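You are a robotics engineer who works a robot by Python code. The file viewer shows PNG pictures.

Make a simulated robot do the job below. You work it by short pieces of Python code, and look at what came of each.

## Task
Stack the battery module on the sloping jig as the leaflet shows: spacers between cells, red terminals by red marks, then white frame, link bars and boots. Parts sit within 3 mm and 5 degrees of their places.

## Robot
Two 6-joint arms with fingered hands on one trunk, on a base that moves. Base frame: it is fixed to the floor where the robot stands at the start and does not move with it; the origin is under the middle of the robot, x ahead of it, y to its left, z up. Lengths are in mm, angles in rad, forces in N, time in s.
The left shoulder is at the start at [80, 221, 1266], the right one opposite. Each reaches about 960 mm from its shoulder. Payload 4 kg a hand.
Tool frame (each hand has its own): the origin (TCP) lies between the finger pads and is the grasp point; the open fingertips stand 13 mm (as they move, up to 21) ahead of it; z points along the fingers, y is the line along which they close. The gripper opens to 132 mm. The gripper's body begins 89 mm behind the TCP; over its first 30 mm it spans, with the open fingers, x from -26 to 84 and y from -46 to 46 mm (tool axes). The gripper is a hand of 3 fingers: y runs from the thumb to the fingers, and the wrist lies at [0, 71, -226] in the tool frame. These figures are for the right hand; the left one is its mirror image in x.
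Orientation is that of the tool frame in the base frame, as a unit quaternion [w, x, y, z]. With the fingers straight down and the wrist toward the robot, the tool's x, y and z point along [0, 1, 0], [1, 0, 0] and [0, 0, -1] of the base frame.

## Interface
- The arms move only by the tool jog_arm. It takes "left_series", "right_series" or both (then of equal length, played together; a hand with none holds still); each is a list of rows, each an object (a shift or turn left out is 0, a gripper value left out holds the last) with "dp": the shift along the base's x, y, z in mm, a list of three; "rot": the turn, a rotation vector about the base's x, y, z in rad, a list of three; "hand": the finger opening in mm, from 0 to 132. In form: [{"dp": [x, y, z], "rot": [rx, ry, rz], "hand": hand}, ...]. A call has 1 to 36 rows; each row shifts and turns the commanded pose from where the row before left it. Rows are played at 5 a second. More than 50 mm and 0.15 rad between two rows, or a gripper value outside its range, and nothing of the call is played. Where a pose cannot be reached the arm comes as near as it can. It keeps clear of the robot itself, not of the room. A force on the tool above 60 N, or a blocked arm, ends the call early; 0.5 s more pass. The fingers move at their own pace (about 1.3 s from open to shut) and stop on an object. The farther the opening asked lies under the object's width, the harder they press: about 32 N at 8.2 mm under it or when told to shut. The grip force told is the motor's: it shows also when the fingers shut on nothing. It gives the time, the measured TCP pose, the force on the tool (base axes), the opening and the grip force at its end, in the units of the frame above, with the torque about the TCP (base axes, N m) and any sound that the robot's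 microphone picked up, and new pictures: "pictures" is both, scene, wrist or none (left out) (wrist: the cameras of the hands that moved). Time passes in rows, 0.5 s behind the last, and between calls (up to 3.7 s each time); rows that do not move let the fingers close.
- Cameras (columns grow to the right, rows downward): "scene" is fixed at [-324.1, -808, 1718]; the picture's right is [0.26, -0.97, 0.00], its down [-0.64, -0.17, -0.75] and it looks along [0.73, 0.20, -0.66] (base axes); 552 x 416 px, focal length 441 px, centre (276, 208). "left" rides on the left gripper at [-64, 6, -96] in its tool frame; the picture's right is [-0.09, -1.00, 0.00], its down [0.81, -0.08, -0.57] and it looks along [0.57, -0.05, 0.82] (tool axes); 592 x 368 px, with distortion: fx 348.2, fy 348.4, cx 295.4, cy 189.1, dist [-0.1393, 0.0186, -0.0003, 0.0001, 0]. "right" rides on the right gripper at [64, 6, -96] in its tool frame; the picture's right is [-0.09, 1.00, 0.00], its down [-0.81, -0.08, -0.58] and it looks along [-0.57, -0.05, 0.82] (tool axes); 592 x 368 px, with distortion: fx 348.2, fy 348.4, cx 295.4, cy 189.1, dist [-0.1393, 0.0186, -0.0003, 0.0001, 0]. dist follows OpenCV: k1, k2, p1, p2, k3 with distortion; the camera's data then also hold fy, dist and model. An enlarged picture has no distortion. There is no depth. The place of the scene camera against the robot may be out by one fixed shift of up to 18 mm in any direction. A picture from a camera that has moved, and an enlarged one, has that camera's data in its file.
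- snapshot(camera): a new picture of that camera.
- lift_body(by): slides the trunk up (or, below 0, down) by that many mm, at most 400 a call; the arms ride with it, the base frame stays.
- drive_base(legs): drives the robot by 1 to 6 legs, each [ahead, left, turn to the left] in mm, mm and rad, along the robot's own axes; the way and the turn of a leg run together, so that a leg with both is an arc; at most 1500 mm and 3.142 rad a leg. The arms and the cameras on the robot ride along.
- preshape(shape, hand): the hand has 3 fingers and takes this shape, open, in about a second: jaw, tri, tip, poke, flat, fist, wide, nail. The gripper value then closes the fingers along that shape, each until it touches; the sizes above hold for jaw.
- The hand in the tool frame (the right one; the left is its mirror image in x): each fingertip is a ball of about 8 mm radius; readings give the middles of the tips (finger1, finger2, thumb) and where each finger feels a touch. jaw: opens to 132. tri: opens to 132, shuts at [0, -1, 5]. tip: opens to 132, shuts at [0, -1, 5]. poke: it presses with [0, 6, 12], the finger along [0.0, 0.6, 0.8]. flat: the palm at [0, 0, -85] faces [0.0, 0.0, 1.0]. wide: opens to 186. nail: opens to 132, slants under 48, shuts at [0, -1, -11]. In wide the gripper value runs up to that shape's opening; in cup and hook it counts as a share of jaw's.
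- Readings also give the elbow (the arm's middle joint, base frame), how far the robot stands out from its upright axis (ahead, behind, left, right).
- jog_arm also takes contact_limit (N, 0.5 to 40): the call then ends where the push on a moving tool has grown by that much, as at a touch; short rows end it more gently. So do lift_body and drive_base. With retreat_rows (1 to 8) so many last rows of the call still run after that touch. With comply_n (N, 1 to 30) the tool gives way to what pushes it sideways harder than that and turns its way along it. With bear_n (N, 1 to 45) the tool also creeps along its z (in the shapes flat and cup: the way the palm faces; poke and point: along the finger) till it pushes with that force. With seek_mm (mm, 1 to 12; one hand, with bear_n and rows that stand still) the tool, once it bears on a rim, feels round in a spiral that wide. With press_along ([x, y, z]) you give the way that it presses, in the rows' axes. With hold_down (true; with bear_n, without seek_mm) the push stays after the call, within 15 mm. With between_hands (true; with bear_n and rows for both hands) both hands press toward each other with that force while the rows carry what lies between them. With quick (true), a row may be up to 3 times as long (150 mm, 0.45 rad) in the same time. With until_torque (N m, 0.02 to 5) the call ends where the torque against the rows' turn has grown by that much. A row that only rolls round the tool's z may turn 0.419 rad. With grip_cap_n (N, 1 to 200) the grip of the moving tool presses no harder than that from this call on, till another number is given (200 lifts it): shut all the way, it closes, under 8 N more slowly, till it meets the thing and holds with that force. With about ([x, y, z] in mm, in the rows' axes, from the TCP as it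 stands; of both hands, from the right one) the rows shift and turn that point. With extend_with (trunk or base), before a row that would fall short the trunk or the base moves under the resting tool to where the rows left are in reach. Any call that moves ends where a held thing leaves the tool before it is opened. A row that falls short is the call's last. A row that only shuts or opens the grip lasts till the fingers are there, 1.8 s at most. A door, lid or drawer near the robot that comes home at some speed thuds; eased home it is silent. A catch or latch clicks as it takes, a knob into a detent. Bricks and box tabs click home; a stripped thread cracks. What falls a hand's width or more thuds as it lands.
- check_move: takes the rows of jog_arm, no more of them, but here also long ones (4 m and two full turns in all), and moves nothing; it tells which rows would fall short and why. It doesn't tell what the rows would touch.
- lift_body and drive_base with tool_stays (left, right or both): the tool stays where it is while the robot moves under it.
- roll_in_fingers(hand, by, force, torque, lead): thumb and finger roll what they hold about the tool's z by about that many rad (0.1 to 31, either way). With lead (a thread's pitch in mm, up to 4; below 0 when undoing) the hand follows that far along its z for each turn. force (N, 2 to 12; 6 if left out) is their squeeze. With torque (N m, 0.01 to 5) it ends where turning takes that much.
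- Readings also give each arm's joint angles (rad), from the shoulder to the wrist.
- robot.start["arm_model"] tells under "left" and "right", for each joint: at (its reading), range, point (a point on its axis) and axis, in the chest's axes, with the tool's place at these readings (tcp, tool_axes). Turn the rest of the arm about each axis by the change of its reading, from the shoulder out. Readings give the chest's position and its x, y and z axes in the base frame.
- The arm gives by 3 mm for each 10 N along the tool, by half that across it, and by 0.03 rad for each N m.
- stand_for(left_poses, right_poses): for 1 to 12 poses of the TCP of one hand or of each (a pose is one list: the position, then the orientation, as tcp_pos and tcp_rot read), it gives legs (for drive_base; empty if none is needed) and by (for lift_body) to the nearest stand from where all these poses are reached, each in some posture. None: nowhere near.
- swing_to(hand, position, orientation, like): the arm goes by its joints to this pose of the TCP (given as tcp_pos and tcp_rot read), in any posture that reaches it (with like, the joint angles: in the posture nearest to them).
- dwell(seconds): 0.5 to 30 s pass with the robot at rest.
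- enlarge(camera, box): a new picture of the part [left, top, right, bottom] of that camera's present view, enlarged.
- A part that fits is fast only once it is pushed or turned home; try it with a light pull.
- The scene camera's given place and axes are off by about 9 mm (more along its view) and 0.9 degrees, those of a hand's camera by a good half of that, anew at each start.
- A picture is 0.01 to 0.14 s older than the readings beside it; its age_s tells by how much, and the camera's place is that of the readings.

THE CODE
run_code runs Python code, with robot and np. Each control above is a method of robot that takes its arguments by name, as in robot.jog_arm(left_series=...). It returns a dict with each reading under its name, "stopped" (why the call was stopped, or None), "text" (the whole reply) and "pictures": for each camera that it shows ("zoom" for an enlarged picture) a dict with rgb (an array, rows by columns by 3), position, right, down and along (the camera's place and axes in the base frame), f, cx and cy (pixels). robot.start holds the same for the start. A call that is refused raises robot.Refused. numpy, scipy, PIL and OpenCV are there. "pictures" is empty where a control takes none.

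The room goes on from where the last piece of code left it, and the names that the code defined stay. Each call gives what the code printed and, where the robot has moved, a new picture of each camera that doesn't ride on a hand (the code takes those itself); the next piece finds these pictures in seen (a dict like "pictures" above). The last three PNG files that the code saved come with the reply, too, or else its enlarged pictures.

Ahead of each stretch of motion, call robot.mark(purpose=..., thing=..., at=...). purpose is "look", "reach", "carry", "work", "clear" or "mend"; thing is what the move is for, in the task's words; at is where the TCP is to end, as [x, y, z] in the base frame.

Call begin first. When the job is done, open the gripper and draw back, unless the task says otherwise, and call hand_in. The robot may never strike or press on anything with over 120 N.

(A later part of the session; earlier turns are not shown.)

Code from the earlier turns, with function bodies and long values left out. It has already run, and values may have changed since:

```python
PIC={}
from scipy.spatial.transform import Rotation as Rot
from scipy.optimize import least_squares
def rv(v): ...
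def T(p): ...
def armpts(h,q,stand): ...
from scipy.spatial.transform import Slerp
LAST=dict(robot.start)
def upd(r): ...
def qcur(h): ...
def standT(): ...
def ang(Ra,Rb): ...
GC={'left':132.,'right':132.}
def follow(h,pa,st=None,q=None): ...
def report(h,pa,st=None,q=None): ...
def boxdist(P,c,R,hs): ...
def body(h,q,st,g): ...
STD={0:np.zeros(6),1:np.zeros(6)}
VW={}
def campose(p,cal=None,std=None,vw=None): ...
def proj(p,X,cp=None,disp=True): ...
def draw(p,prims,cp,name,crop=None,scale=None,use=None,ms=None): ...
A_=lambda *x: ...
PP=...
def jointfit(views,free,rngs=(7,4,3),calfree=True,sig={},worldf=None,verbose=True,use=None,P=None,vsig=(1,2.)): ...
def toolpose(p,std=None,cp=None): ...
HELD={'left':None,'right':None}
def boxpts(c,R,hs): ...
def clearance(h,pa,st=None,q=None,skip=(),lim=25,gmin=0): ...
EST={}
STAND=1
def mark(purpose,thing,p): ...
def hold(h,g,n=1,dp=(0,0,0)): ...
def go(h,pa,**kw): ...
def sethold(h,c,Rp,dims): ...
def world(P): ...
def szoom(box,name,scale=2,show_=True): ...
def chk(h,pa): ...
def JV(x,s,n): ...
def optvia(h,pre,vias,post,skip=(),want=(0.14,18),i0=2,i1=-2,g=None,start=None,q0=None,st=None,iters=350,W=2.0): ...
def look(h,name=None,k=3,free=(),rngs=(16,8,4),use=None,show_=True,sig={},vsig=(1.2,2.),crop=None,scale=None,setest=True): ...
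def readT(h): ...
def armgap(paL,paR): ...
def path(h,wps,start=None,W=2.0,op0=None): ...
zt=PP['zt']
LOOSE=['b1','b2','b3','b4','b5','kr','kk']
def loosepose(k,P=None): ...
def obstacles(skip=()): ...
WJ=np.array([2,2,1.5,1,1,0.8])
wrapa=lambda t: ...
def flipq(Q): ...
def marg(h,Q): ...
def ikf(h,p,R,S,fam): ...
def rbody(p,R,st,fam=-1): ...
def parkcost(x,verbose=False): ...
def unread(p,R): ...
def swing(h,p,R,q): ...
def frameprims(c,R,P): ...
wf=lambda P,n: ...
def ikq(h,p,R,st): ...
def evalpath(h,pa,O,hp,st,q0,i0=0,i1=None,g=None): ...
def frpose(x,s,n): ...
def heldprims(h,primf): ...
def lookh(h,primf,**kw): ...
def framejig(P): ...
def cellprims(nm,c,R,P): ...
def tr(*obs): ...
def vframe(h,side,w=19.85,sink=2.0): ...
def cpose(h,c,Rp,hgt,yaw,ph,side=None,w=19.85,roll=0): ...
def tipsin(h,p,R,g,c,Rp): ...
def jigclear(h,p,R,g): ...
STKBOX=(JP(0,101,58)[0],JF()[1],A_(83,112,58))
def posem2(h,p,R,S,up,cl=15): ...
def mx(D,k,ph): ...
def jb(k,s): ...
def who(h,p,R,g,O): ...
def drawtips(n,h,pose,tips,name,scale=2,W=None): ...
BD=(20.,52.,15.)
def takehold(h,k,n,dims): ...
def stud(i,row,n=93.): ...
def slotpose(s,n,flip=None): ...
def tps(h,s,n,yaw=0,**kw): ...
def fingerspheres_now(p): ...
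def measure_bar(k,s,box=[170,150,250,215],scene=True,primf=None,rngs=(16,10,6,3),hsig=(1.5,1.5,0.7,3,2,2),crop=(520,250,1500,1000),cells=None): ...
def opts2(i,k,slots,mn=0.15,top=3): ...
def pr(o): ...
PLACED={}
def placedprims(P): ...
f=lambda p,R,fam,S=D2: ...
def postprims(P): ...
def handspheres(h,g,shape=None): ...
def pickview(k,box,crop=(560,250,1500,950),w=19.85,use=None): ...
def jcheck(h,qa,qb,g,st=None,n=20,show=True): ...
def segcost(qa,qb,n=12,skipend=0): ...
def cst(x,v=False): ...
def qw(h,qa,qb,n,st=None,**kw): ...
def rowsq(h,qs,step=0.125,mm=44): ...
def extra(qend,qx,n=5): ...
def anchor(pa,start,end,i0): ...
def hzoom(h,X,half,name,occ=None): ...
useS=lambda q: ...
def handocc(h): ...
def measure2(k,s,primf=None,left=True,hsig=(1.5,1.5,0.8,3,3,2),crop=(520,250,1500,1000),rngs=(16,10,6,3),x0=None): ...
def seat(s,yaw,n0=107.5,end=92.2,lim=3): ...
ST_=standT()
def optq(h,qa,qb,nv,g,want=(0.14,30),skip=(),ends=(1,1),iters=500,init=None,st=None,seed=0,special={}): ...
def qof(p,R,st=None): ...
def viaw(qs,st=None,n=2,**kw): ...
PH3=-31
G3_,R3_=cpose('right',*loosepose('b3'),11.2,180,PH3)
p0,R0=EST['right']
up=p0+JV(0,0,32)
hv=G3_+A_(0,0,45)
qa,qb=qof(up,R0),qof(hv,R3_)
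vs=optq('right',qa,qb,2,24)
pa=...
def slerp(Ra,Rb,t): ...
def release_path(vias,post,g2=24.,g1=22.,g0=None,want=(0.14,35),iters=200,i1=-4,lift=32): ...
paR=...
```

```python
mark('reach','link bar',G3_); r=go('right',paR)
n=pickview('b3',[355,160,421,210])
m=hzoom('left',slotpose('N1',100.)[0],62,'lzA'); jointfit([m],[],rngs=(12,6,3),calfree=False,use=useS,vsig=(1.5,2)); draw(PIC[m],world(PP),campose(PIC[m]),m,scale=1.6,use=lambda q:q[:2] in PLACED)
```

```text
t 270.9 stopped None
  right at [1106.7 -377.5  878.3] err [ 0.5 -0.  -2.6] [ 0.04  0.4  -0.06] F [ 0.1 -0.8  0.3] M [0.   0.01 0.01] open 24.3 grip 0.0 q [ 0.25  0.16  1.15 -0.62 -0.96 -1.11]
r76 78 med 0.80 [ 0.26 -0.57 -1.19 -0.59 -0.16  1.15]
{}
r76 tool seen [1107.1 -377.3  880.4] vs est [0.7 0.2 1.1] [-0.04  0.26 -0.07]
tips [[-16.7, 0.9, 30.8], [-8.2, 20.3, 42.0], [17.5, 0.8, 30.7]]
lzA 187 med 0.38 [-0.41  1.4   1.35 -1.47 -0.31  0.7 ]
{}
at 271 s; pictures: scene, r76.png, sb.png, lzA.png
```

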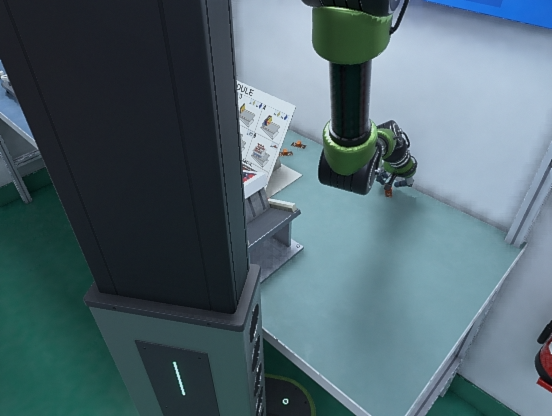

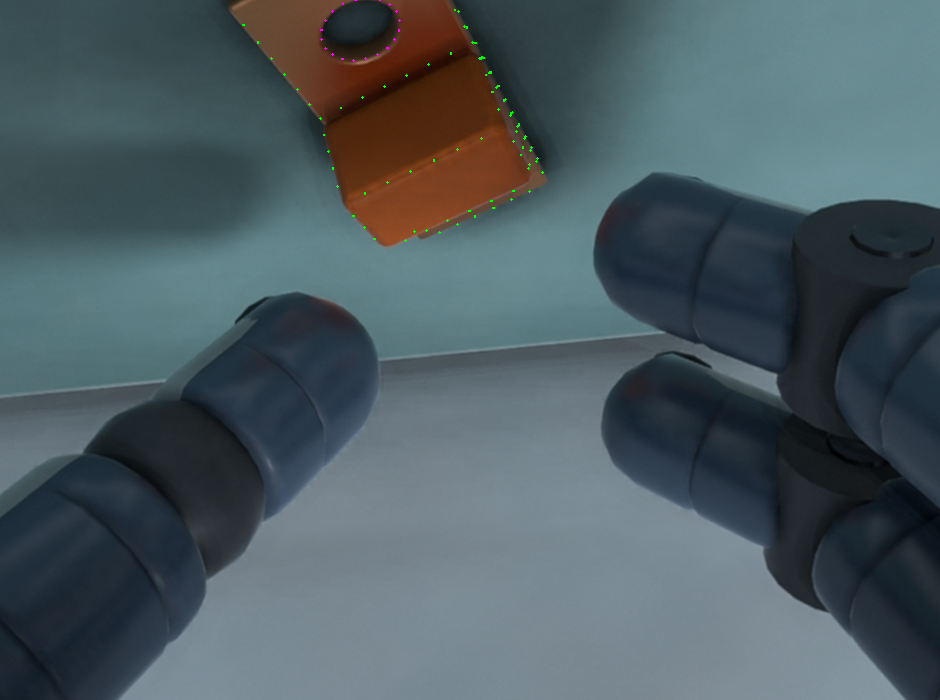

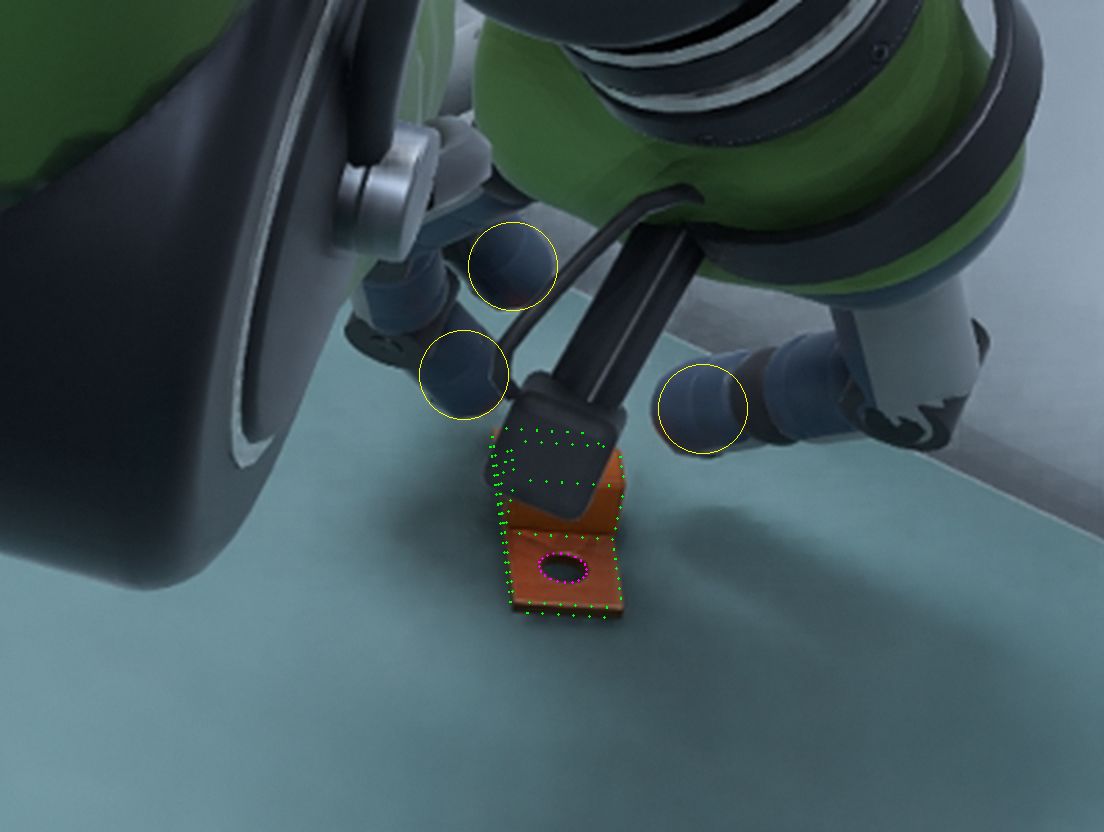

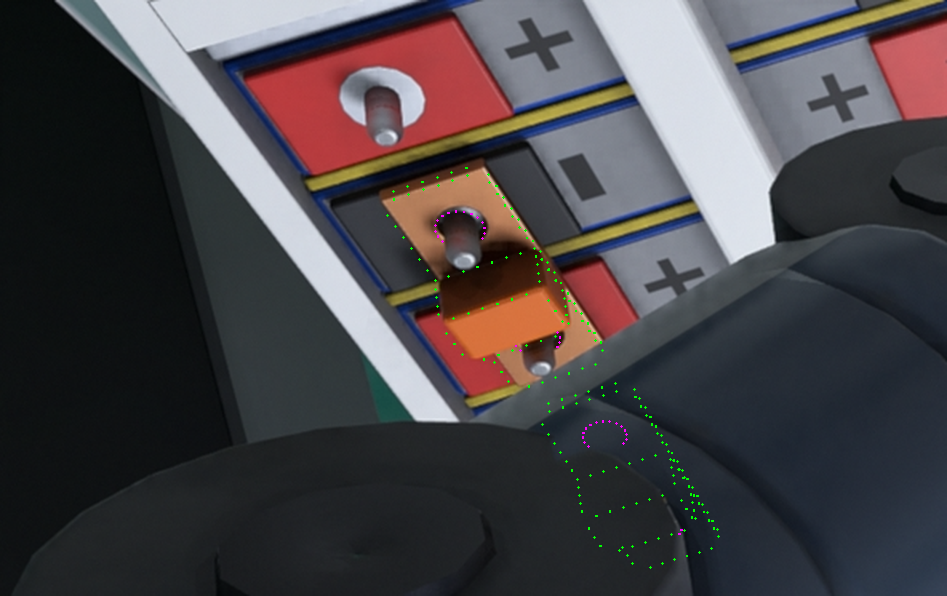

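```python
def pinch(k,G,R,g=11.,via=None):
    pa=path('right',[dict(p=G+A_(0,0,8) if via is None else via,R=R,v=9),dict(p=G,v=5)],W=1.0,start=EST['right'])
    r=go('right',pa,contact_limit=4)
    if r['stopped']: return r
    EST['right']=(G.copy(),R); r=go('right',[(G,R,GC['right']),(G,R,g)]); print(r['right_fingertips']); EST['right']=(G.copy(),R); return r
r=pinch('b3',G3_,R3_)
n=look('right',use=lambda k:k[:2]=='b3',rngs=(24,12,6,3),crop=(560,200,1500,900),scale=1,setest=False,vsig=(2,2))
szoom([355,160,421,210],'sb',show_=False); drawtips('sb','right',EST['right'],LAST['right_fingertips'],'sb',1.6)
```

```text
t 272.2 stopped None
  right at [1107.1 -377.2  859.4] err [ 0.9  0.3 -1.5] [ 0.04  0.4  -0.06] F [-0.1  0.3 -0.3] M [-0.04 -0.01  0.01] open 24.3 grip 0.1 q [ 0.25  0.18  1.06 -0.65 -0.91 -1.06]
  > right_touch: [-, -, [5.3, -22.4, 14.8]]
t 273.4 stopped None
  right at [1106.8 -377.2  859. ] err [ 0.6  0.3 -1.9] [ 0.04  0.4  -0.06] F [-0.6  0.5  0.1] M [ 0.02 -0.01 -0.02] open 14.0 grip 14.4 q [ 0.25  0.18  1.06 -0.65 -0.91 -1.06]
  > left_mean force: [0.15, -0.11, 0.07]
  > right_mean force: [0.06, 0.02, 0.34]
  > right_touch: [[9.0, 12.7, 5.2], -, [3.3, -5.7, 3.4]]
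[[12.1, 17.5, 6.3], [-11.5, 3.1, 1.3], [0.2, -10.9, 1.6]]
r77 17 med 0.88 [-2.19  0.59 -0.8  -0.1  -0.16 -0.04]
{}
r77 tool seen [1106.4 -379.2  861.8] vs est [ 0.2 -1.7  1. ] [-0.1   0.2  -0.03]
at 273 s; pictures: scene, r77.png, sb.png
```

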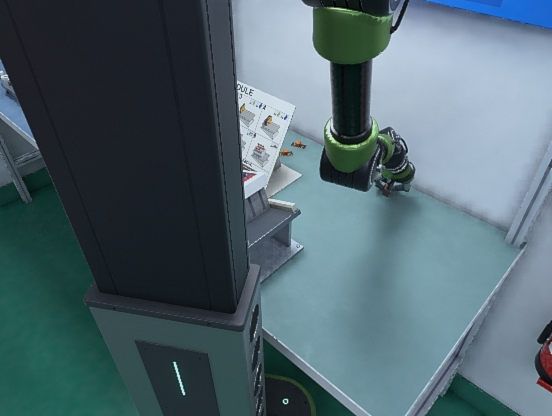

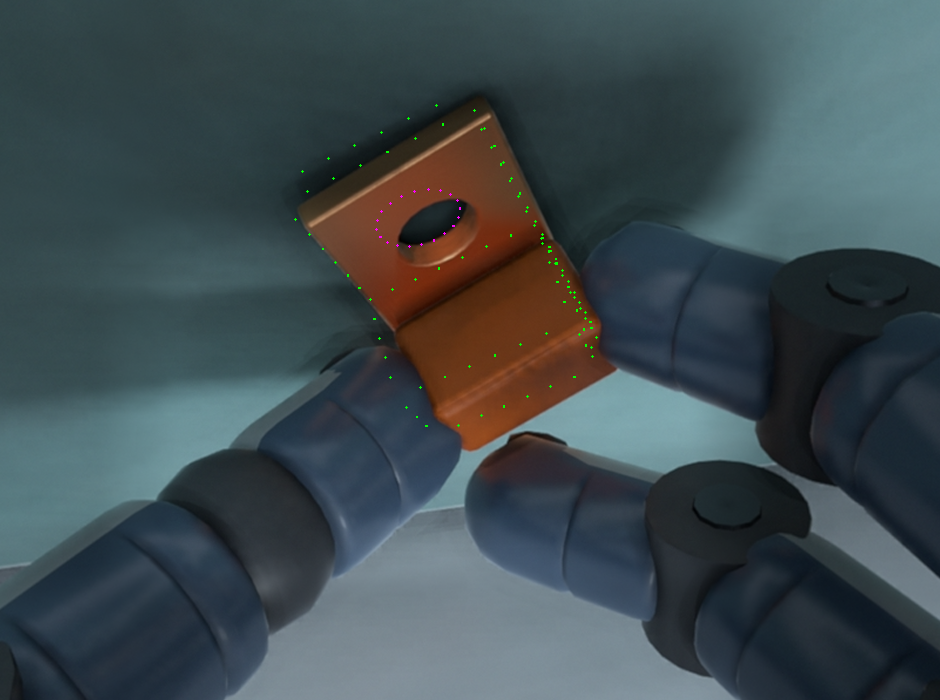

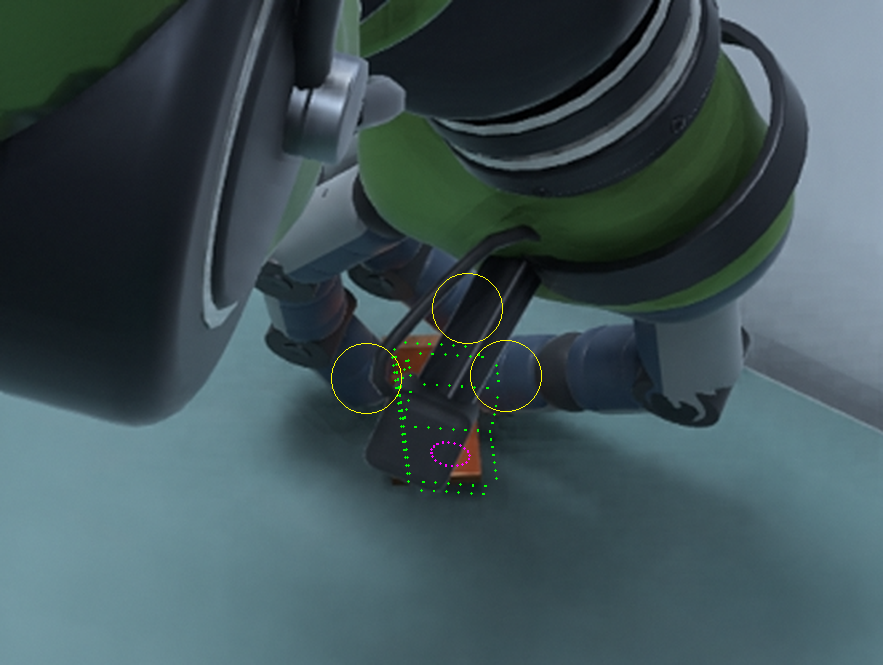

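```python
def pnp(n,pts,uvs,c0,R0,cp=None):
    cp=cp or campose(PIC[n]); pts=np.array(pts,float); uvs=np.array(uvs,float)
    f_=lambda x:(proj(PIC[n],c0+x[:3]+pts@(R0@rv(x[3:])).T,cp,False)-uvs).ravel()
    s=least_squares(f_,np.zeros(6)); print('pnp',s.x[:3].round(1),np.degrees(s.x[3:]).round(1),np.abs(s.fun).max().round(1)); return c0+s.x[:3],R0@rv(s.x[3:])
VW[PIC['r77']['view']]=VW['r76'].copy()
pts=[(9.8,-25.8,2.4),(-9.8,-25.8,2.4),(9.8,-25.8,0),(-9.8,-25.8,0),(9.9,-5.7,2.4),(-9.9,-5.7,2.4),(9.6,-5.4,14.7),(-9.6,-5.4,14.7),(9.6,5.4,14.7),(0,-15.06,2.4)]
uvs=np.array([(305,228),(493,112),(298,209),(483,95),(397,330),(553,240),(438,415),(600,325),(467,450),(437,233)])+(560,200)
c,R=pnp('r77',pts,uvs,*loosepose('b3')); t,Rt=toolpose(PIC['r77']); print(t,(c-loosepose('b3')[0])@loosepose('b3')[1])
tips=np.array(LAST['right_fingertips'])@Rt.T+t; print(((tips-c)@R).round(1))
print('ends above table',[(c+R@A_(x,y,0))[2]-zt for x in(-10,10) for y in(-26,26)])
```

```text
pnp [-1.   3.7  2.6] [ 2.9 -7.5 -0.8] 4.9
[1104.86 -376.94  861.69] [-3.61  1.42  2.59]
[[-15.4  -0.7  10.9]
 [  7.8  12.5  19.6]
 [ 15.7  -1.1  10.6]]
ends above table [np.float64(-0.027106865442306116), np.float64(2.62151995714396), np.float64(2.5630248809364957), np.float64(5.211651703522762)]
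at 273 s; pictures: none, as the robot has not moved
```

```python
def nomhold(k,G,R,dims=BD,dz=0.):
    EST['right']=(G.copy(),R); c,Rp=loosepose(k); sethold('right',c+A_(0,0,dz),Rp,dims); LOOSE.remove(k)
nomhold('b3',G3_,R3_)
def carry_path(pre,vias,s,yaw,want=(0.14,30),iters=200,i0=4,hov=113,g=18,st=None,q0=None,start=None):
    pa=optvia('right',pre,vias,[tps('right',s,132,yaw,v=28,w=0.14),tps('right',s,hov,yaw,v=12)],want=want,i0=i0,i1=-4,iters=iters,start=start or EST['right'],g=g,st=st,q0=q0,W=1.8)
    report('right',pa,st,q0); clearance('right',pa,st,q0,lim=20,gmin=g)
    if st is None: print(chk('right',pa),armgap(hold('left',30),pa))
    print(' '.join(str(x[0].round()) for x in pa)); return pa
p0,R0=EST['right']; Re=tps('right','F1',113,0)['R']; print(np.degrees(ang(R0,Re)))
paR=carry_path([dict(p=p0+A_(0,0,9),v=8),dict(p=p0+A_(-8,0,40),v=26)],[dict(p=A_(920,-310,1010),R=slerp(R0,Re,0.4)),dict(p=A_(760,-170,1080),R=slerp(R0,Re,0.85))],'F1',0)
```

```text
55.19126200894913
opt (np.float64(0.17459426423172464), np.float64(30.12186671581155)) [[ 5. 25.  1. -1.  1. -1.]
 [21. 16. -9.  3.  2. -2.]]
right rows 22 unreach 0 min margin 0.17 at 16 [-0.78  0.06  1.86 -0.64 -1.83 -1.44] min q4 1.06 max dq 0.14 elbow z 1199 end [-0.93  0.2   1.55 -0.64 -1.77 -1.34]
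  hand clear {'fr_s1': (19.2, 22.0, 30), 'fr_h': (16.5, 22.0, 2), 'table': (2.4, 0.0, 30)}
  part clear {'c3_sk': (12.3, 22.0), 'c5_sr': (12.3, 22.0), 'c4_sk': (19.1, 22.0), 'fr_l1': (18.7, 22.0), 'table': (0.0, 0.0)}
every row is in reach 88
[1106. -377.  861.] [1106. -377.  863.] [1105. -377.  873.] [1098. -376.  892.] [1078. -366.  913.] [1047. -350.  933.] [1016. -334.  953.] [ 986. -317.  972.] [ 955. -301.  992.] [ 924. -281. 1009.] [ 895. -258. 1023.] [ 867. -232. 1035.] [ 838. -206. 1047.] [ 810. -180. 1059.] [ 785. -156. 1067.] [ 765. -134. 1064.] [ 749. -114. 1057.] [ 733.  -94. 1049.] [ 717.  -74. 1042.] [ 703.  -55. 1034.] [ 695.  -48. 1025.] [ 694.  -50. 1017.] [ 694.  -51. 1014.]
at 273 s; pictures: scene
```

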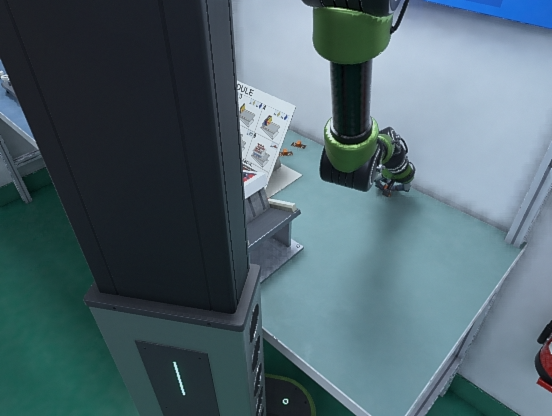

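```python
mark('carry','link bar',tps('right','F1',93,0)['p']); r=go('right',paR); print(r['right_fingertips'])
n=measure2('b3','F1',rngs=(30,18,10,6,3),hsig=(1.5,1.5,1.2,4,4,3),crop=(450,100,1500,900))
```

```text
t 278.4 stopped None
  right at [ 694.7  -49.9 1011.7] err [ 0.4  1.2 -1.8] [-0.09 -0.16 -0.23] F [-0.6 -0.1 -0.1] M [0.01 0.   0.01] open 12.5 grip 4.9 q [-0.94  0.19  1.56 -0.65 -1.77 -1.33]
  > right_touch: [[9.3, 9.3, 5.0], -, [3.2, -8.6, 4.7]]
[[11.9, 17.3, 6.1], [-12.1, 11.3, 2.9], [0.6, -16.3, 4.4]]
r78 119 med 0.67 [-0.78 -1.04 -0.36 -0.58 -0.5  -0.01]
{}
r78 tool seen [ 694.2  -50.7 1014.4] vs est [-0.4 -0.3  1.9] [-0.07 -0.24 -0.21]
lz79 194 med 0.45 [-0.72  1.18  2.43 -1.76 -0.95  1.64]
{}
fit [(98, 0.7), (74, 0.59)] [-1.9   1.4  -0.49  0.65 -3.09 -0.38]
OFF slot: x -1.38 s -1.62 height 20.44 rot [ 0.58 -3.24 -0.65]
at 278 s; pictures: scene, r78.png, lz79.png
```

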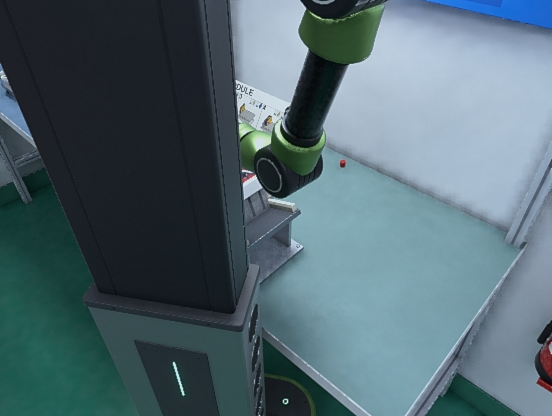

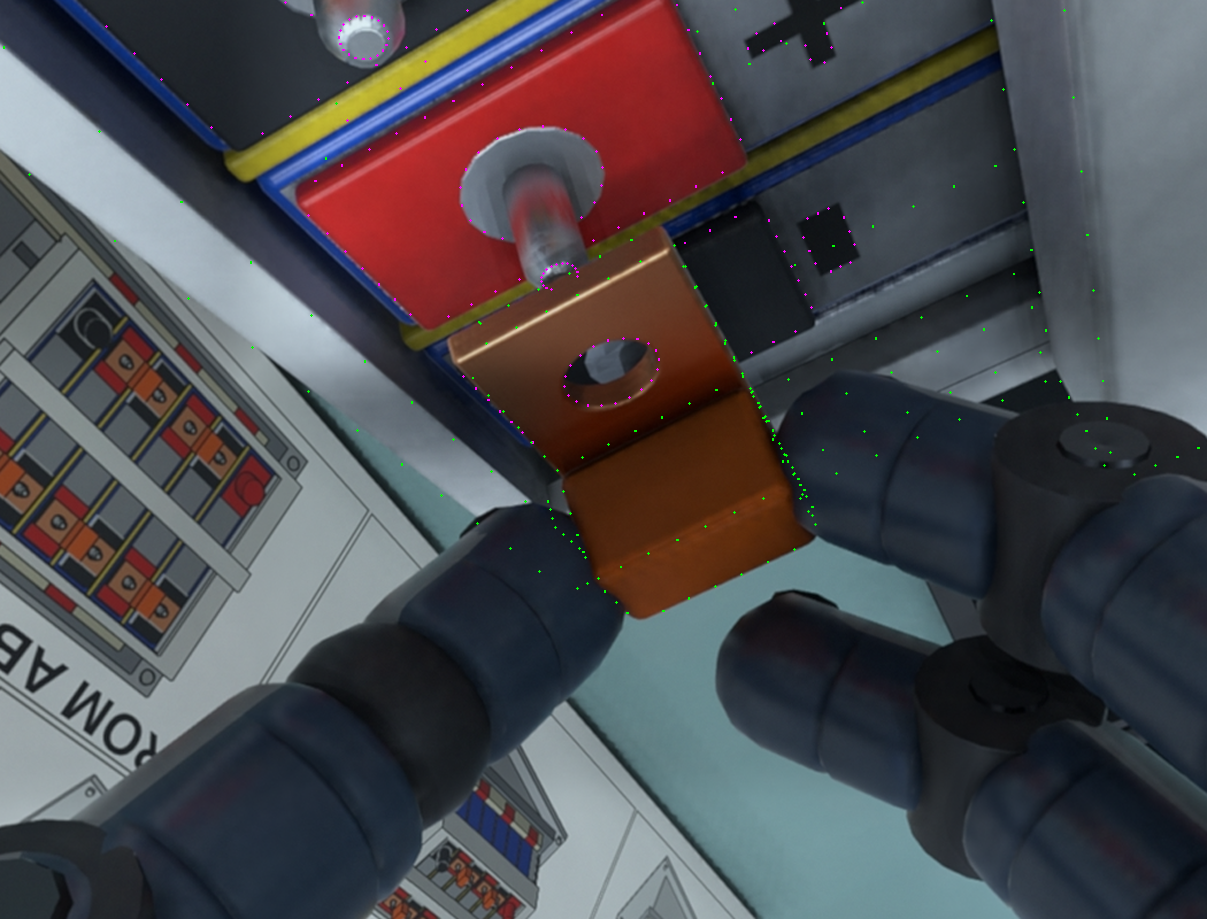

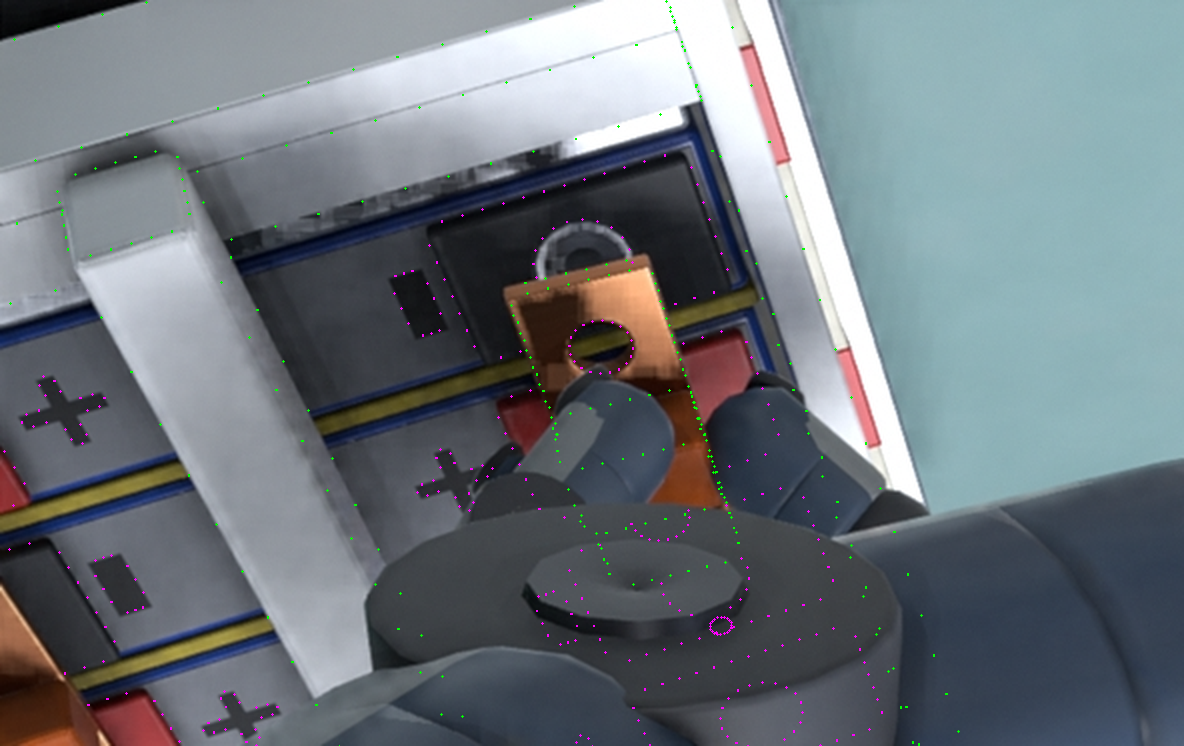

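```python
r=seat('F1',0); n=measure2('b3','F1',crop=(450,100,1500,900))
```

```text
right rows 8 unreach 0 min margin 0.23 at 0 [-0.93  0.2   1.56 -0.65 -1.77 -1.34] min q4 1.53 max dq 0.02 elbow z 1215 end [-0.89  0.18  1.53 -0.59 -1.74 -1.34]
t 280.6 stopped None
  right at [696.4 -58.6 994.3] err [-0.2  1.1 -0.5] [ 0.06  0.34 -0.1 ] F [-1.2  0.5  2.1] M [ 0.   -0.01  0.01] open 12.2 grip 3.6 q [-0.9   0.18  1.53 -0.58 -1.75 -1.33]
  > right_touch: [[9.9, 11.2, 5.0], -, [2.5, -9.2, 4.6]]
[[11.9, 17.3, 6.1], [-11.4, 9.0, 4.6], [0.2, -14.4, 3.9]]
r80 64 med 0.78 [-0.38 -1.28 -1.35  0.53  1.42 -1.56]
{}
r80 tool seen [696.2 -59.  995.9] vs est [-0.3  0.   1.4] [0.14 0.34 0.12]
lz81 166 med 0.38 [-0.57  1.29  1.73 -1.68 -0.66  1.8 ]
{}
fit [(70, 0.69), (84, 0.47)] [-0.46  0.46  0.26  0.19 -0.29  0.47]
OFF slot: x -0.90 s -0.78 height 0.72 rot [ 0.33 -0.    0.69]
at 281 s; pictures: scene, r80.png, lz81.png
```

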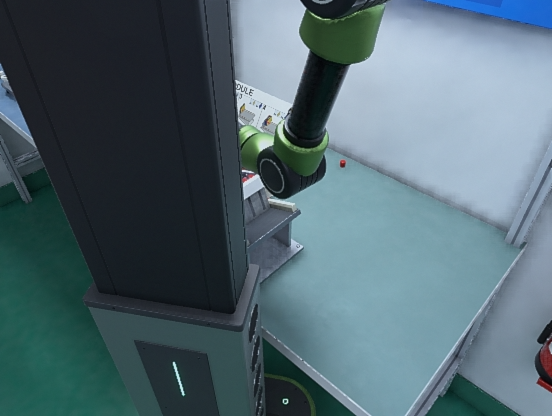

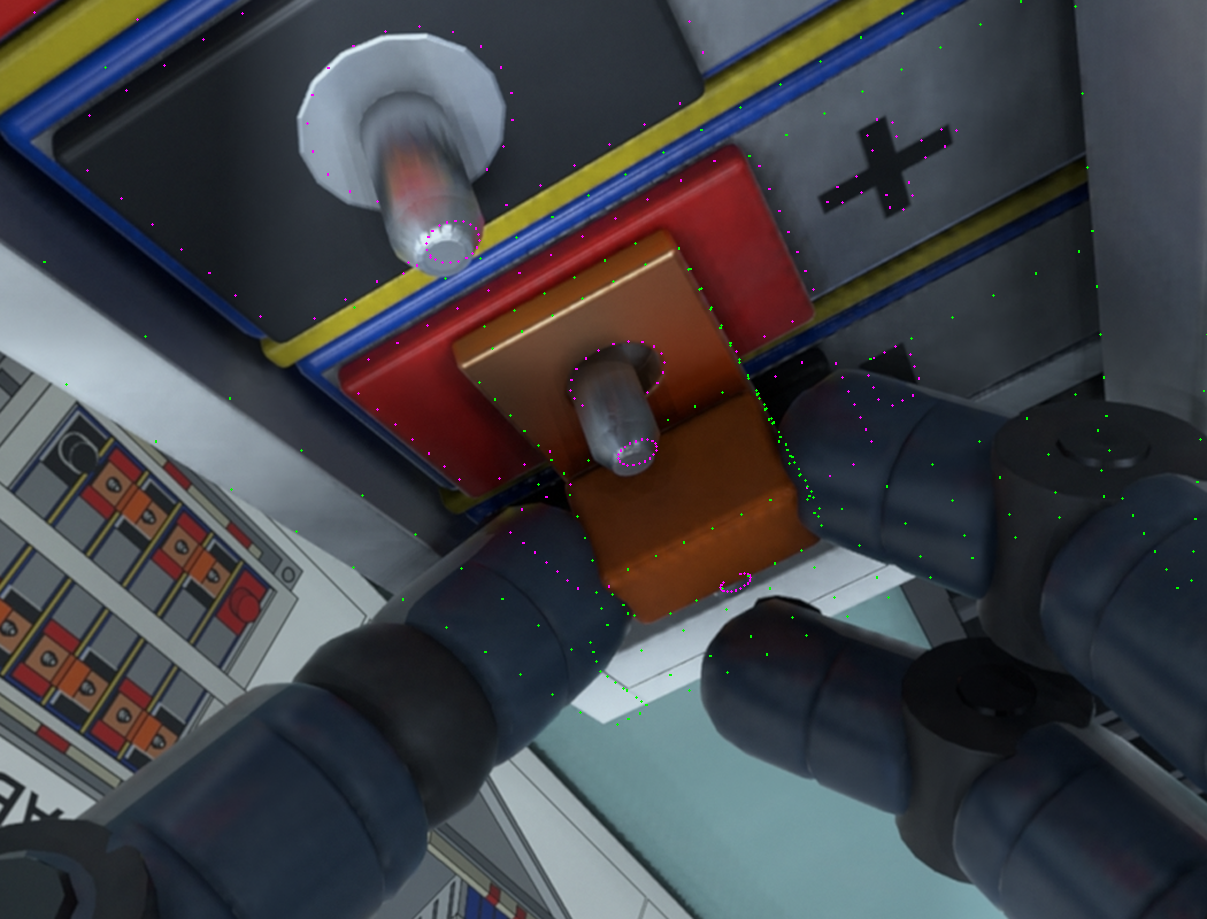

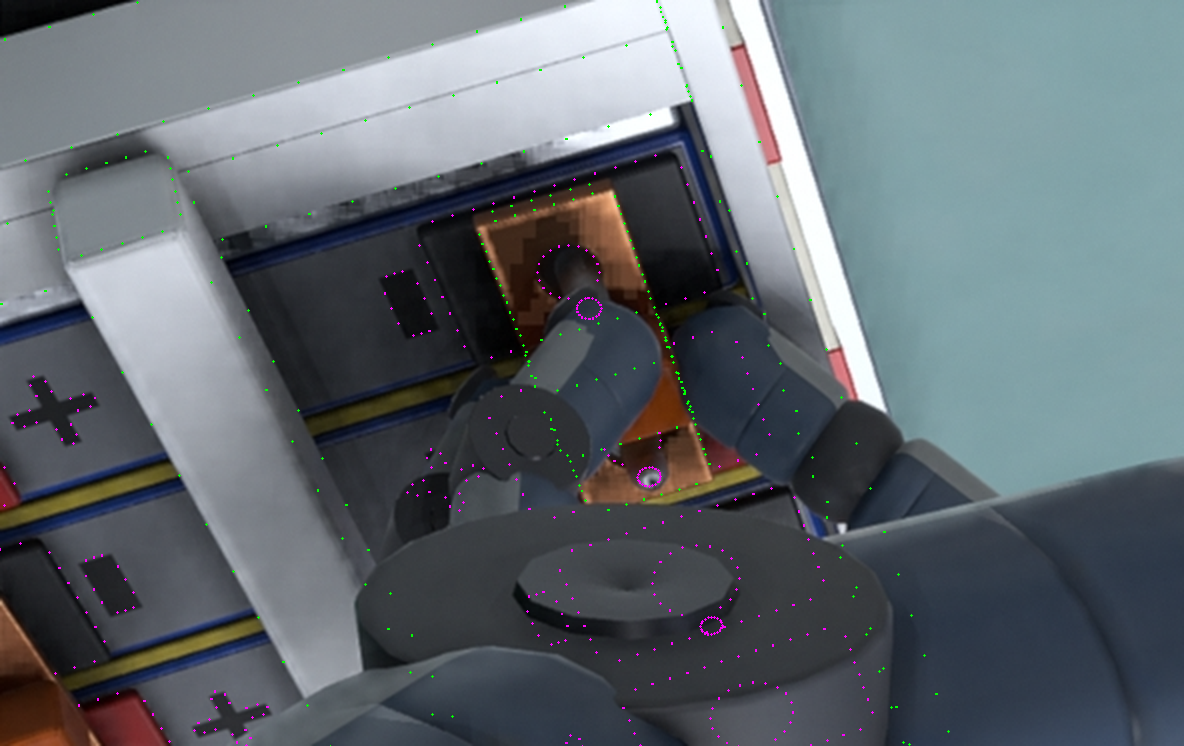

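```python
def poseinfo(p,R,z,g=24):
    S=(*standT()[:3],z); q,m=ikf('right',p,R,S,-1); q=q[0]
    if m[0]==-1: return None
    c,r=body('right',q,S,g); O=obstacles(LOOSE); d={k:(boxdist(c,*O[k])-r) for k in('leaf','strut','wall','deck','railf','fr_h','fr_s1')}
    return q.round(2).tolist(),round(float(m[0]),2),{k:(round(float(v.min())),int(v.argmin())) for k,v in d.items() if v.min()<60},round(float((boxdist(c[45:],*O['table'])-r[45:]).min()))
for k,phs,ro in(('b1',(-29,-32),5),('b2',(-31,-34),0)):
    for ph in phs:
        for z in(1300,1330,1360,1390,1420): print(k,ph,z,poseinfo(*cpose('right',*loosepose(k),11.5,180,ph,roll=ro),z))
print(LAST['trunk travel left (down, up)'])
ql=qcur('left')
for z in(1400,1340,1290):
    c,r=body('left',ql,(*standT()[:3],z),132); print(z,sorted([(round(float((boxdist(c,*o)-r).min())),k) for k,o in obstacles().items()])[:4])
```

```text
b1 -29 1300 ([-0.15, 0.73, 1.01, -0.06, -1.01, -2.26], 0.42, {'leaf': (25, 52), 'strut': (55, 54), 'wall': (13, 40), 'deck': (22, 48), 'railf': (18, 48)}, 64)
b1 -29 1330 ([-0.15, 0.73, 0.92, -0.07, -0.92, -2.25], 0.37, {'leaf': (22, 52), 'strut': (55, 54), 'wall': (13, 40), 'deck': (44, 48), 'railf': (37, 48)}, 64)
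b1 -29 1360 ([-0.15, 0.74, 0.82, -0.07, -0.83, -2.25], 0.31, {'leaf': (19, 52), 'strut': (55, 54), 'wall': (13, 40)}, 64)
b1 -29 1390 ([-0.15, 0.77, 0.68, -0.08, -0.72, -2.23], 0.23, {'leaf': (16, 52), 'strut': (55, 54), 'wall': (13, 40)}, 64)
b1 -29 1420 ([-0.15, 0.84, 0.45, -0.1, -0.56, -2.21], 0.09, {'leaf': (14, 52), 'strut': (55, 54), 'wall': (13, 40)}, 64)
b1 -32 1300 ([-0.13, 0.72, 1.02, -0.0, -0.99, -2.28], 0.43, {'leaf': (35, 52), 'wall': (12, 40), 'deck': (20, 48), 'railf': (18, 48)}, 58)
b1 -32 1330 ([-0.13, 0.72, 0.93, -0.0, -0.9, -2.28], 0.38, {'leaf': (32, 52), 'wall': (12, 40), 'deck': (42, 48), 'railf': (36, 48)}, 58)
b1 -32 1360 ([-0.13, 0.73, 0.83, -0.01, -0.81, -2.28], 0.32, {'leaf': (29, 52), 'wall': (12, 40)}, 58)
b1 -32 1390 ([-0.13, 0.76, 0.69, -0.01, -0.69, -2.28], 0.23, {'leaf': (26, 52), 'wall': (12, 40)}, 58)
b1 -32 1420 ([-0.13, 0.83, 0.46, -0.01, -0.54, -2.27], 0.1, {'leaf': (23, 52), 'wall': (12, 40)}, 58)
b2 -31 1300 ([-0.14, 0.76, 0.96, 0.34, -1.15, -2.84], 0.16, {'leaf': (24, 52), 'strut': (25, 20), 'wall': (48, 47), 'deck': (32, 48), 'railf': (28, 48)}, 62)
b2 -31 1330 ([-0.14, 0.76, 0.87, 0.36, -1.07, -2.87], 0.13, {'leaf': (21, 52), 'strut': (25, 20), 'wall': (48, 47), 'deck': (55, 48), 'railf': (48, 48)}, 62)
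b2 -31 1360 ([-0.14, 0.78, 0.76, 0.38, -0.98, -2.91], 0.09, {'leaf': (18, 52), 'strut': (25, 20), 'wall': (48, 47)}, 62)
b2 -31 1390 ([-0.14, 0.81, 0.6, 0.42, -0.87, -2.97], 0.03, {'leaf': (15, 52), 'strut': (25, 20), 'wall': (48, 47)}, 62)
b2 -31 1420 None
b2 -34 1300 ([-0.13, 0.77, 0.93, 0.4, -1.15, -2.85], 0.15, {'leaf': (33, 52), 'strut': (26, 20), 'wall': (42, 47), 'deck': (37, 48), 'railf': (33, 48)}, 56)
b2 -34 1330 ([-0.13, 0.77, 0.84, 0.42, -1.06, -2.89], 0.11, {'leaf': (30, 52), 'strut': (26, 20), 'wall': (42, 47), 'railf': (54, 48)}, 56)
b2 -34 1360 ([-0.13, 0.79, 0.72, 0.45, -0.97, -2.95], 0.06, {'leaf': (26, 52), 'strut': (26, 20), 'wall': (42, 47)}, 56)
b2 -34 1390 ([-0.13, 0.84, 0.54, 0.5, -0.85, -3.02], -0.02, {'leaf': (24, 52), 'strut': (26, 20), 'wall': (42, 47)}, 56)
b2 -34 1420 None
[-829.0, 11.0]
1400 [(79, 'strut'), (106, 'leaf'), (116, 'fr_s-1'), (120, 'fr_e1')]
1340 [(70, 'rackbase'), (76, 'leaf'), (79, 'fr_s-1'), (79, 'strut')]
1290 [(20, 'rackbase'), (48, 'table'), (51, 'leaf'), (60, 'fr_s-1')]
at 281 s; pictures: none, as the robot has not moved
```

```python
def liftcheck(qr,z0,z1,g=24):
    O=obstacles(); out={}
    for z in np.linspace(z0,z1,12):
        S=(*standT()[:3],z)
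        for h_,q,g_ in(('right',qr,g),('left',qcur('left'),GC['left'])):
            c,r=body(h_,q,S,g_)
            if HELD[h_]: P,p,R=armpts(h_,q,S); hp=boxpts(*HELD[h_])@R.T+p; c=np.vstack([c,hp]); r=np.r_[r,np.zeros(len(hp))]
            for k,o in O.items(): d=(boxdist(c,*o)-r).min(); out[h_[0],k]=min(out.get((h_[0],k),(999,)),(round(float(d)),int(z)))
    print('lift clear',sorted([(v,k) for k,v in out.items()])[:6])
PH1=-32; Z1=1392.; G1,R1=cpose('right',*loosepose('b1'),11.6,180,PH1,roll=5); DZ=standT()[3]-Z1
AP1=G1+A_(-22,-40,55); SL1=(*standT()[:3],Z1); q_=ikf('right',AP1,R1,SL1,-1); print(q_); HELD['right']=None; PLACED['b3']='F1'
liftcheck(q_[0][0],standT()[3],Z1)
p0,R0=EST['right']
paR=release_path([dict(p=A_(790,-170,1110),R=slerp(R0,R1,0.3)),dict(p=A_(980,-190,1120),R=slerp(R0,R1,0.7))],[dict(p=AP1+A_(0,0,DZ),R=R1,v=32)],i1=None,want=(0.15,32))
```

```text
(array([[-0.1 ,  0.57,  1.17,  0.02, -0.99, -2.31]]), array([0.52]))
lift clear [((34, 1392), ('r', 'wall')), ((38, 1392), ('r', 'leaf')), ((43, 1576), ('r', 'screen')), ((49, 1392), ('r', 'railf')), ((50, 1392), ('r', 'b1_g')), ((56, 1392), ('r', 'deck'))]
opt (np.float64(0.21645421663227404), np.float64(34.58502067620657)) [[ 22.  14. -16.  -3.   7.   7.]
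 [ -1.  -1.  14.   4.   2.   9.]]
right rows 20 unreach 0 min margin 0.22 at 5 [-0.87  0.2   1.6  -0.58 -1.79 -1.41] min q4 1.17 max dq 0.15 elbow z 1205 end [-0.1   0.57  1.17  0.02 -0.99 -2.31]
  hand clear {}
every row is in reach 106
[696. -59. 996.] [696. -59. 996.] [696. -59. 997.] [696. -58. 998.] [ 696.  -54. 1008.] [ 703.  -55. 1026.] [ 725.  -75. 1043.] [ 753. -101. 1059.] [ 781. -127. 1075.] [ 811. -150. 1091.] [ 847. -163. 1102.] [ 886. -171. 1112.] [ 926. -180. 1121.] [ 964. -185. 1129.] [ 991. -174. 1130.] [1010. -149. 1124.] [1028. -124. 1119.] [1047.  -99. 1113.] [1066.  -74. 1108.] [1082.  -52. 1103.] [1088.  -44. 1101.]
at 281 s; pictures: scene
```

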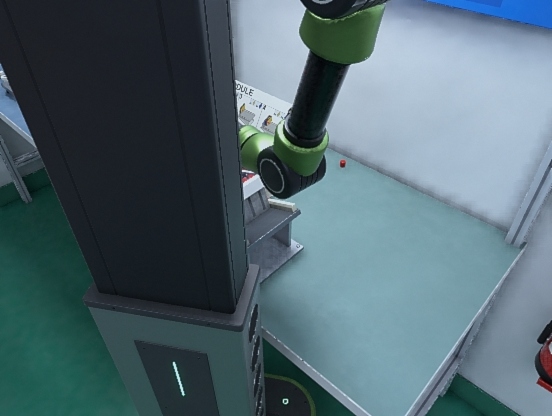

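```python
def lift(dz,**kw):
    r=upd(robot.lift_body(by=float(dz),**kw)); print('t',r['time_s'],r['stopped'],np.round(standT(),2))
    for h_ in EST:
        p,R=readT(h_); p=p+STD[STAND][:3]; e=EST[h_][0]+A_(0,0,dz); print(h_,p.round(1),'vs',(p-e).round(1),'F',T(r[h_+'_ft_force']).round(1)); EST[h_]=((p+e)/2 if np.linalg.norm(p-e)<6 else p,EST[h_][1])
    return r
mark('reach','link bar',G1); r=go('right',paR); assert r['stopped'] is None
m=hzoom('left',slotpose('F1',100.)[0],62,'lzA'); jointfit([m],[],rngs=(12,6,3),calfree=False,use=useS,vsig=(1.5,2)); draw(PIC[m],world(PP),campose(PIC[m]),m,scale=1.3,use=lambda q:q[:2] in PLACED)
r=lift(-DZ)
n=look('right',use=lambda k:k[:2] in('b1','b2','kk'),rngs=(24,12,6,3),vsig=(2,2))
```

```text
t 285.8 stopped None
  right at [1087.8  -43.7 1097.1] err [ 0.   0.3 -3.9] [-0.08  0.04  0.09] F [ 0.4  0.5 -0.7] M [ 0.   -0.01  0.01] open 23.5 grip 0.0 q [-0.1   0.55  1.2   0.02 -1.   -2.31]
lzA 262 med 0.47 [-0.87  0.82  2.11 -1.17 -0.46  0.98]
{}
t 288.6 None [ 414.24 -371.28    0.56 1390.9 ]
left [ 732.   228.5 1040.6] vs [-0.8  2.5 -0.9] F [-1.2 -0.2 -0.3]
right [1088.5  -44.4  915. ] vs [ 0.7 -0.5  0.9] F [ 0.4  0.2 -0.3]
r82 188 med 0.52 [-0.23 -0.59  0.44 -2.15  0.12 -0.32]
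{}
r82 tool seen [1087.7  -44.   916.1] vs est [-0.5  0.1  1.6] [ 0.18 -0.12  0.09]
at 289 s; pictures: scene, lzA.png, r82.png
```

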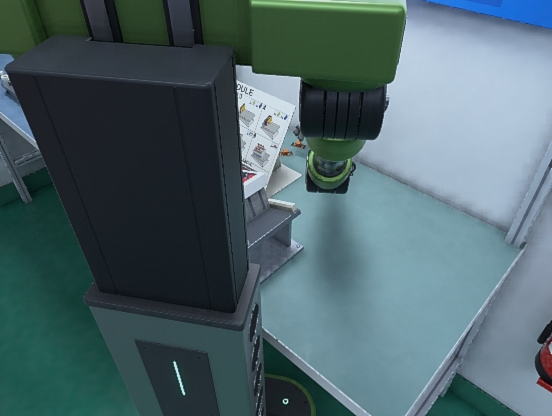

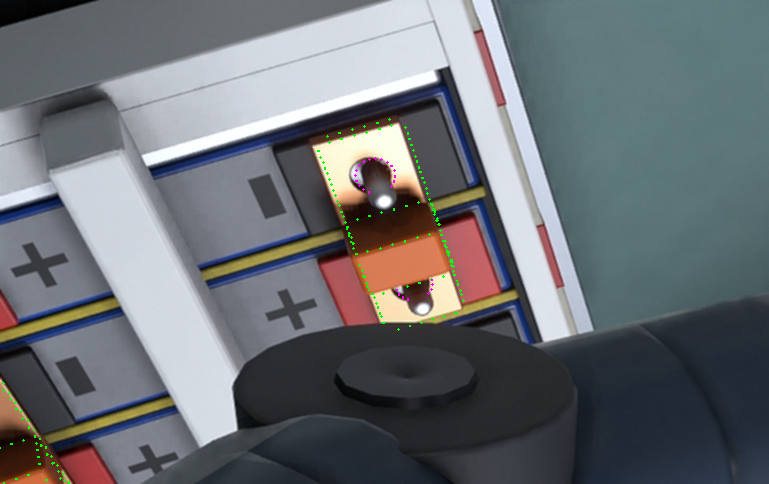

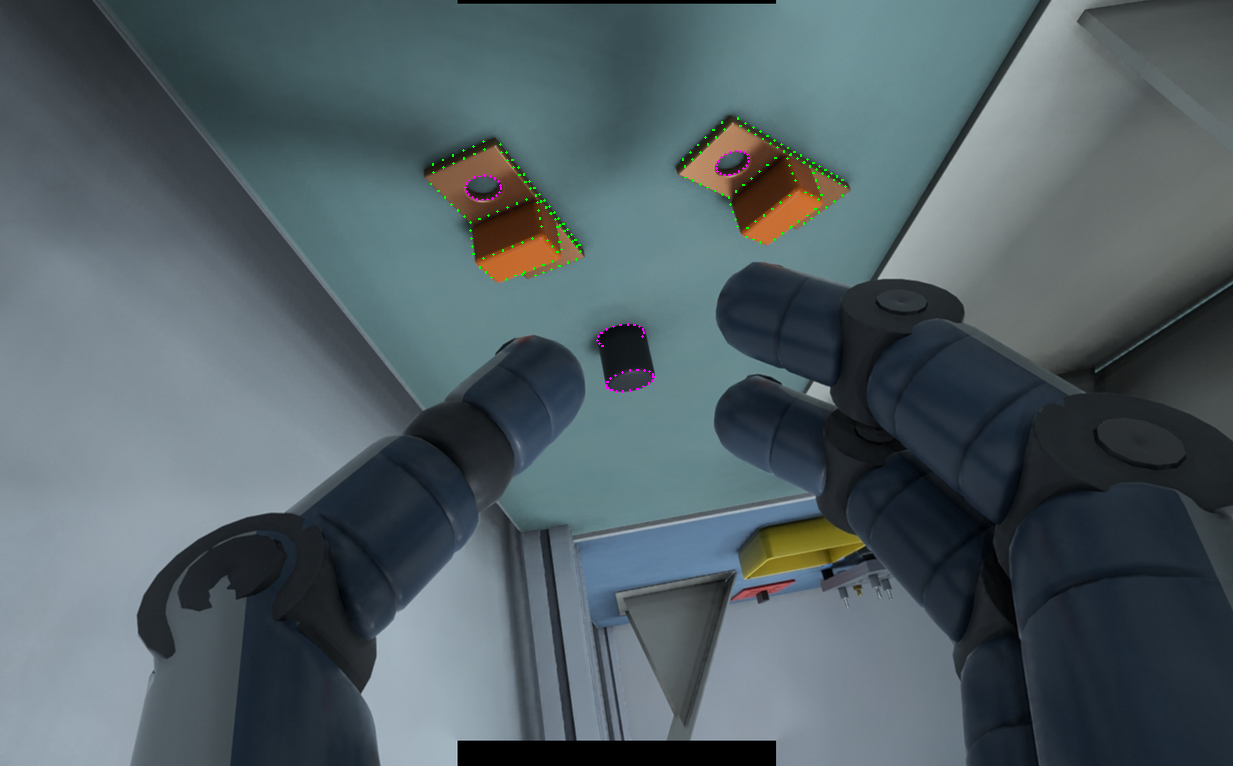

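```python
G1,R1=cpose('right',*loosepose('b1'),11.6,180,PH1,roll=4)
pa=path('right',[dict(p=G1+A_(-5,-8,30),R=R1,v=24),dict(p=G1+A_(0,0,16),v=10)],W=1.4,start=EST['right']); report('right',pa); clearance('right',pa+[(G1,R1,24.)],lim=30)
r=go('right',pa)
n=pickview('b1',[272,115,338,165],crop=(500,100,1500,850),use=lambda k:k[:2] in('b1','b2','kk'))
```

```text
right rows 5 unreach 0 min margin 0.69 at 0 [-0.1   0.56  1.18  0.02 -0.99 -2.31] min q4 0.74 max dq 0.15 elbow z 1094 end [-0.13  0.75  0.74 -0.   -0.76 -2.27]
  hand clear {'b1': (6.3, 6.0, 0), 'b1_g': (3.2, 6.0, 0), 'b2': (16.3, 6.0, 2), 'b2_g': (27.3, 6.0, 4), 'table': (3.0, 6.0, 0), 'leaf': (25.0, 5.0, 52), 'wall': (11.8, 6.0, 40)}
t 290.8 stopped None
  right at [1112.    -3.9  874.9] err [ 2.1  0.1 -2.5] [-0.16  0.07 -0.04] F [ 0.3  0.7 -1. ] M [ 0.   -0.01 -0.01] open 23.5 grip 0.0 q [-0.13  0.74  0.77 -0.   -0.77 -2.27]
r83 159 med 0.93 [ 1.47 -0.35 -0.1  -1.11 -0.72  1.06]
{}
r83 tool seen [1109.6   -2.5  876.4] vs est [-1.6  1.4  0.5] [-0.05  0.08 -0.12]
tips [[-16.9, 1.5, 25.4], [-9.2, 20.7, 37.6], [17.2, 1.4, 27.7]]
at 291 s; pictures: scene, r83.png, sb.png
```

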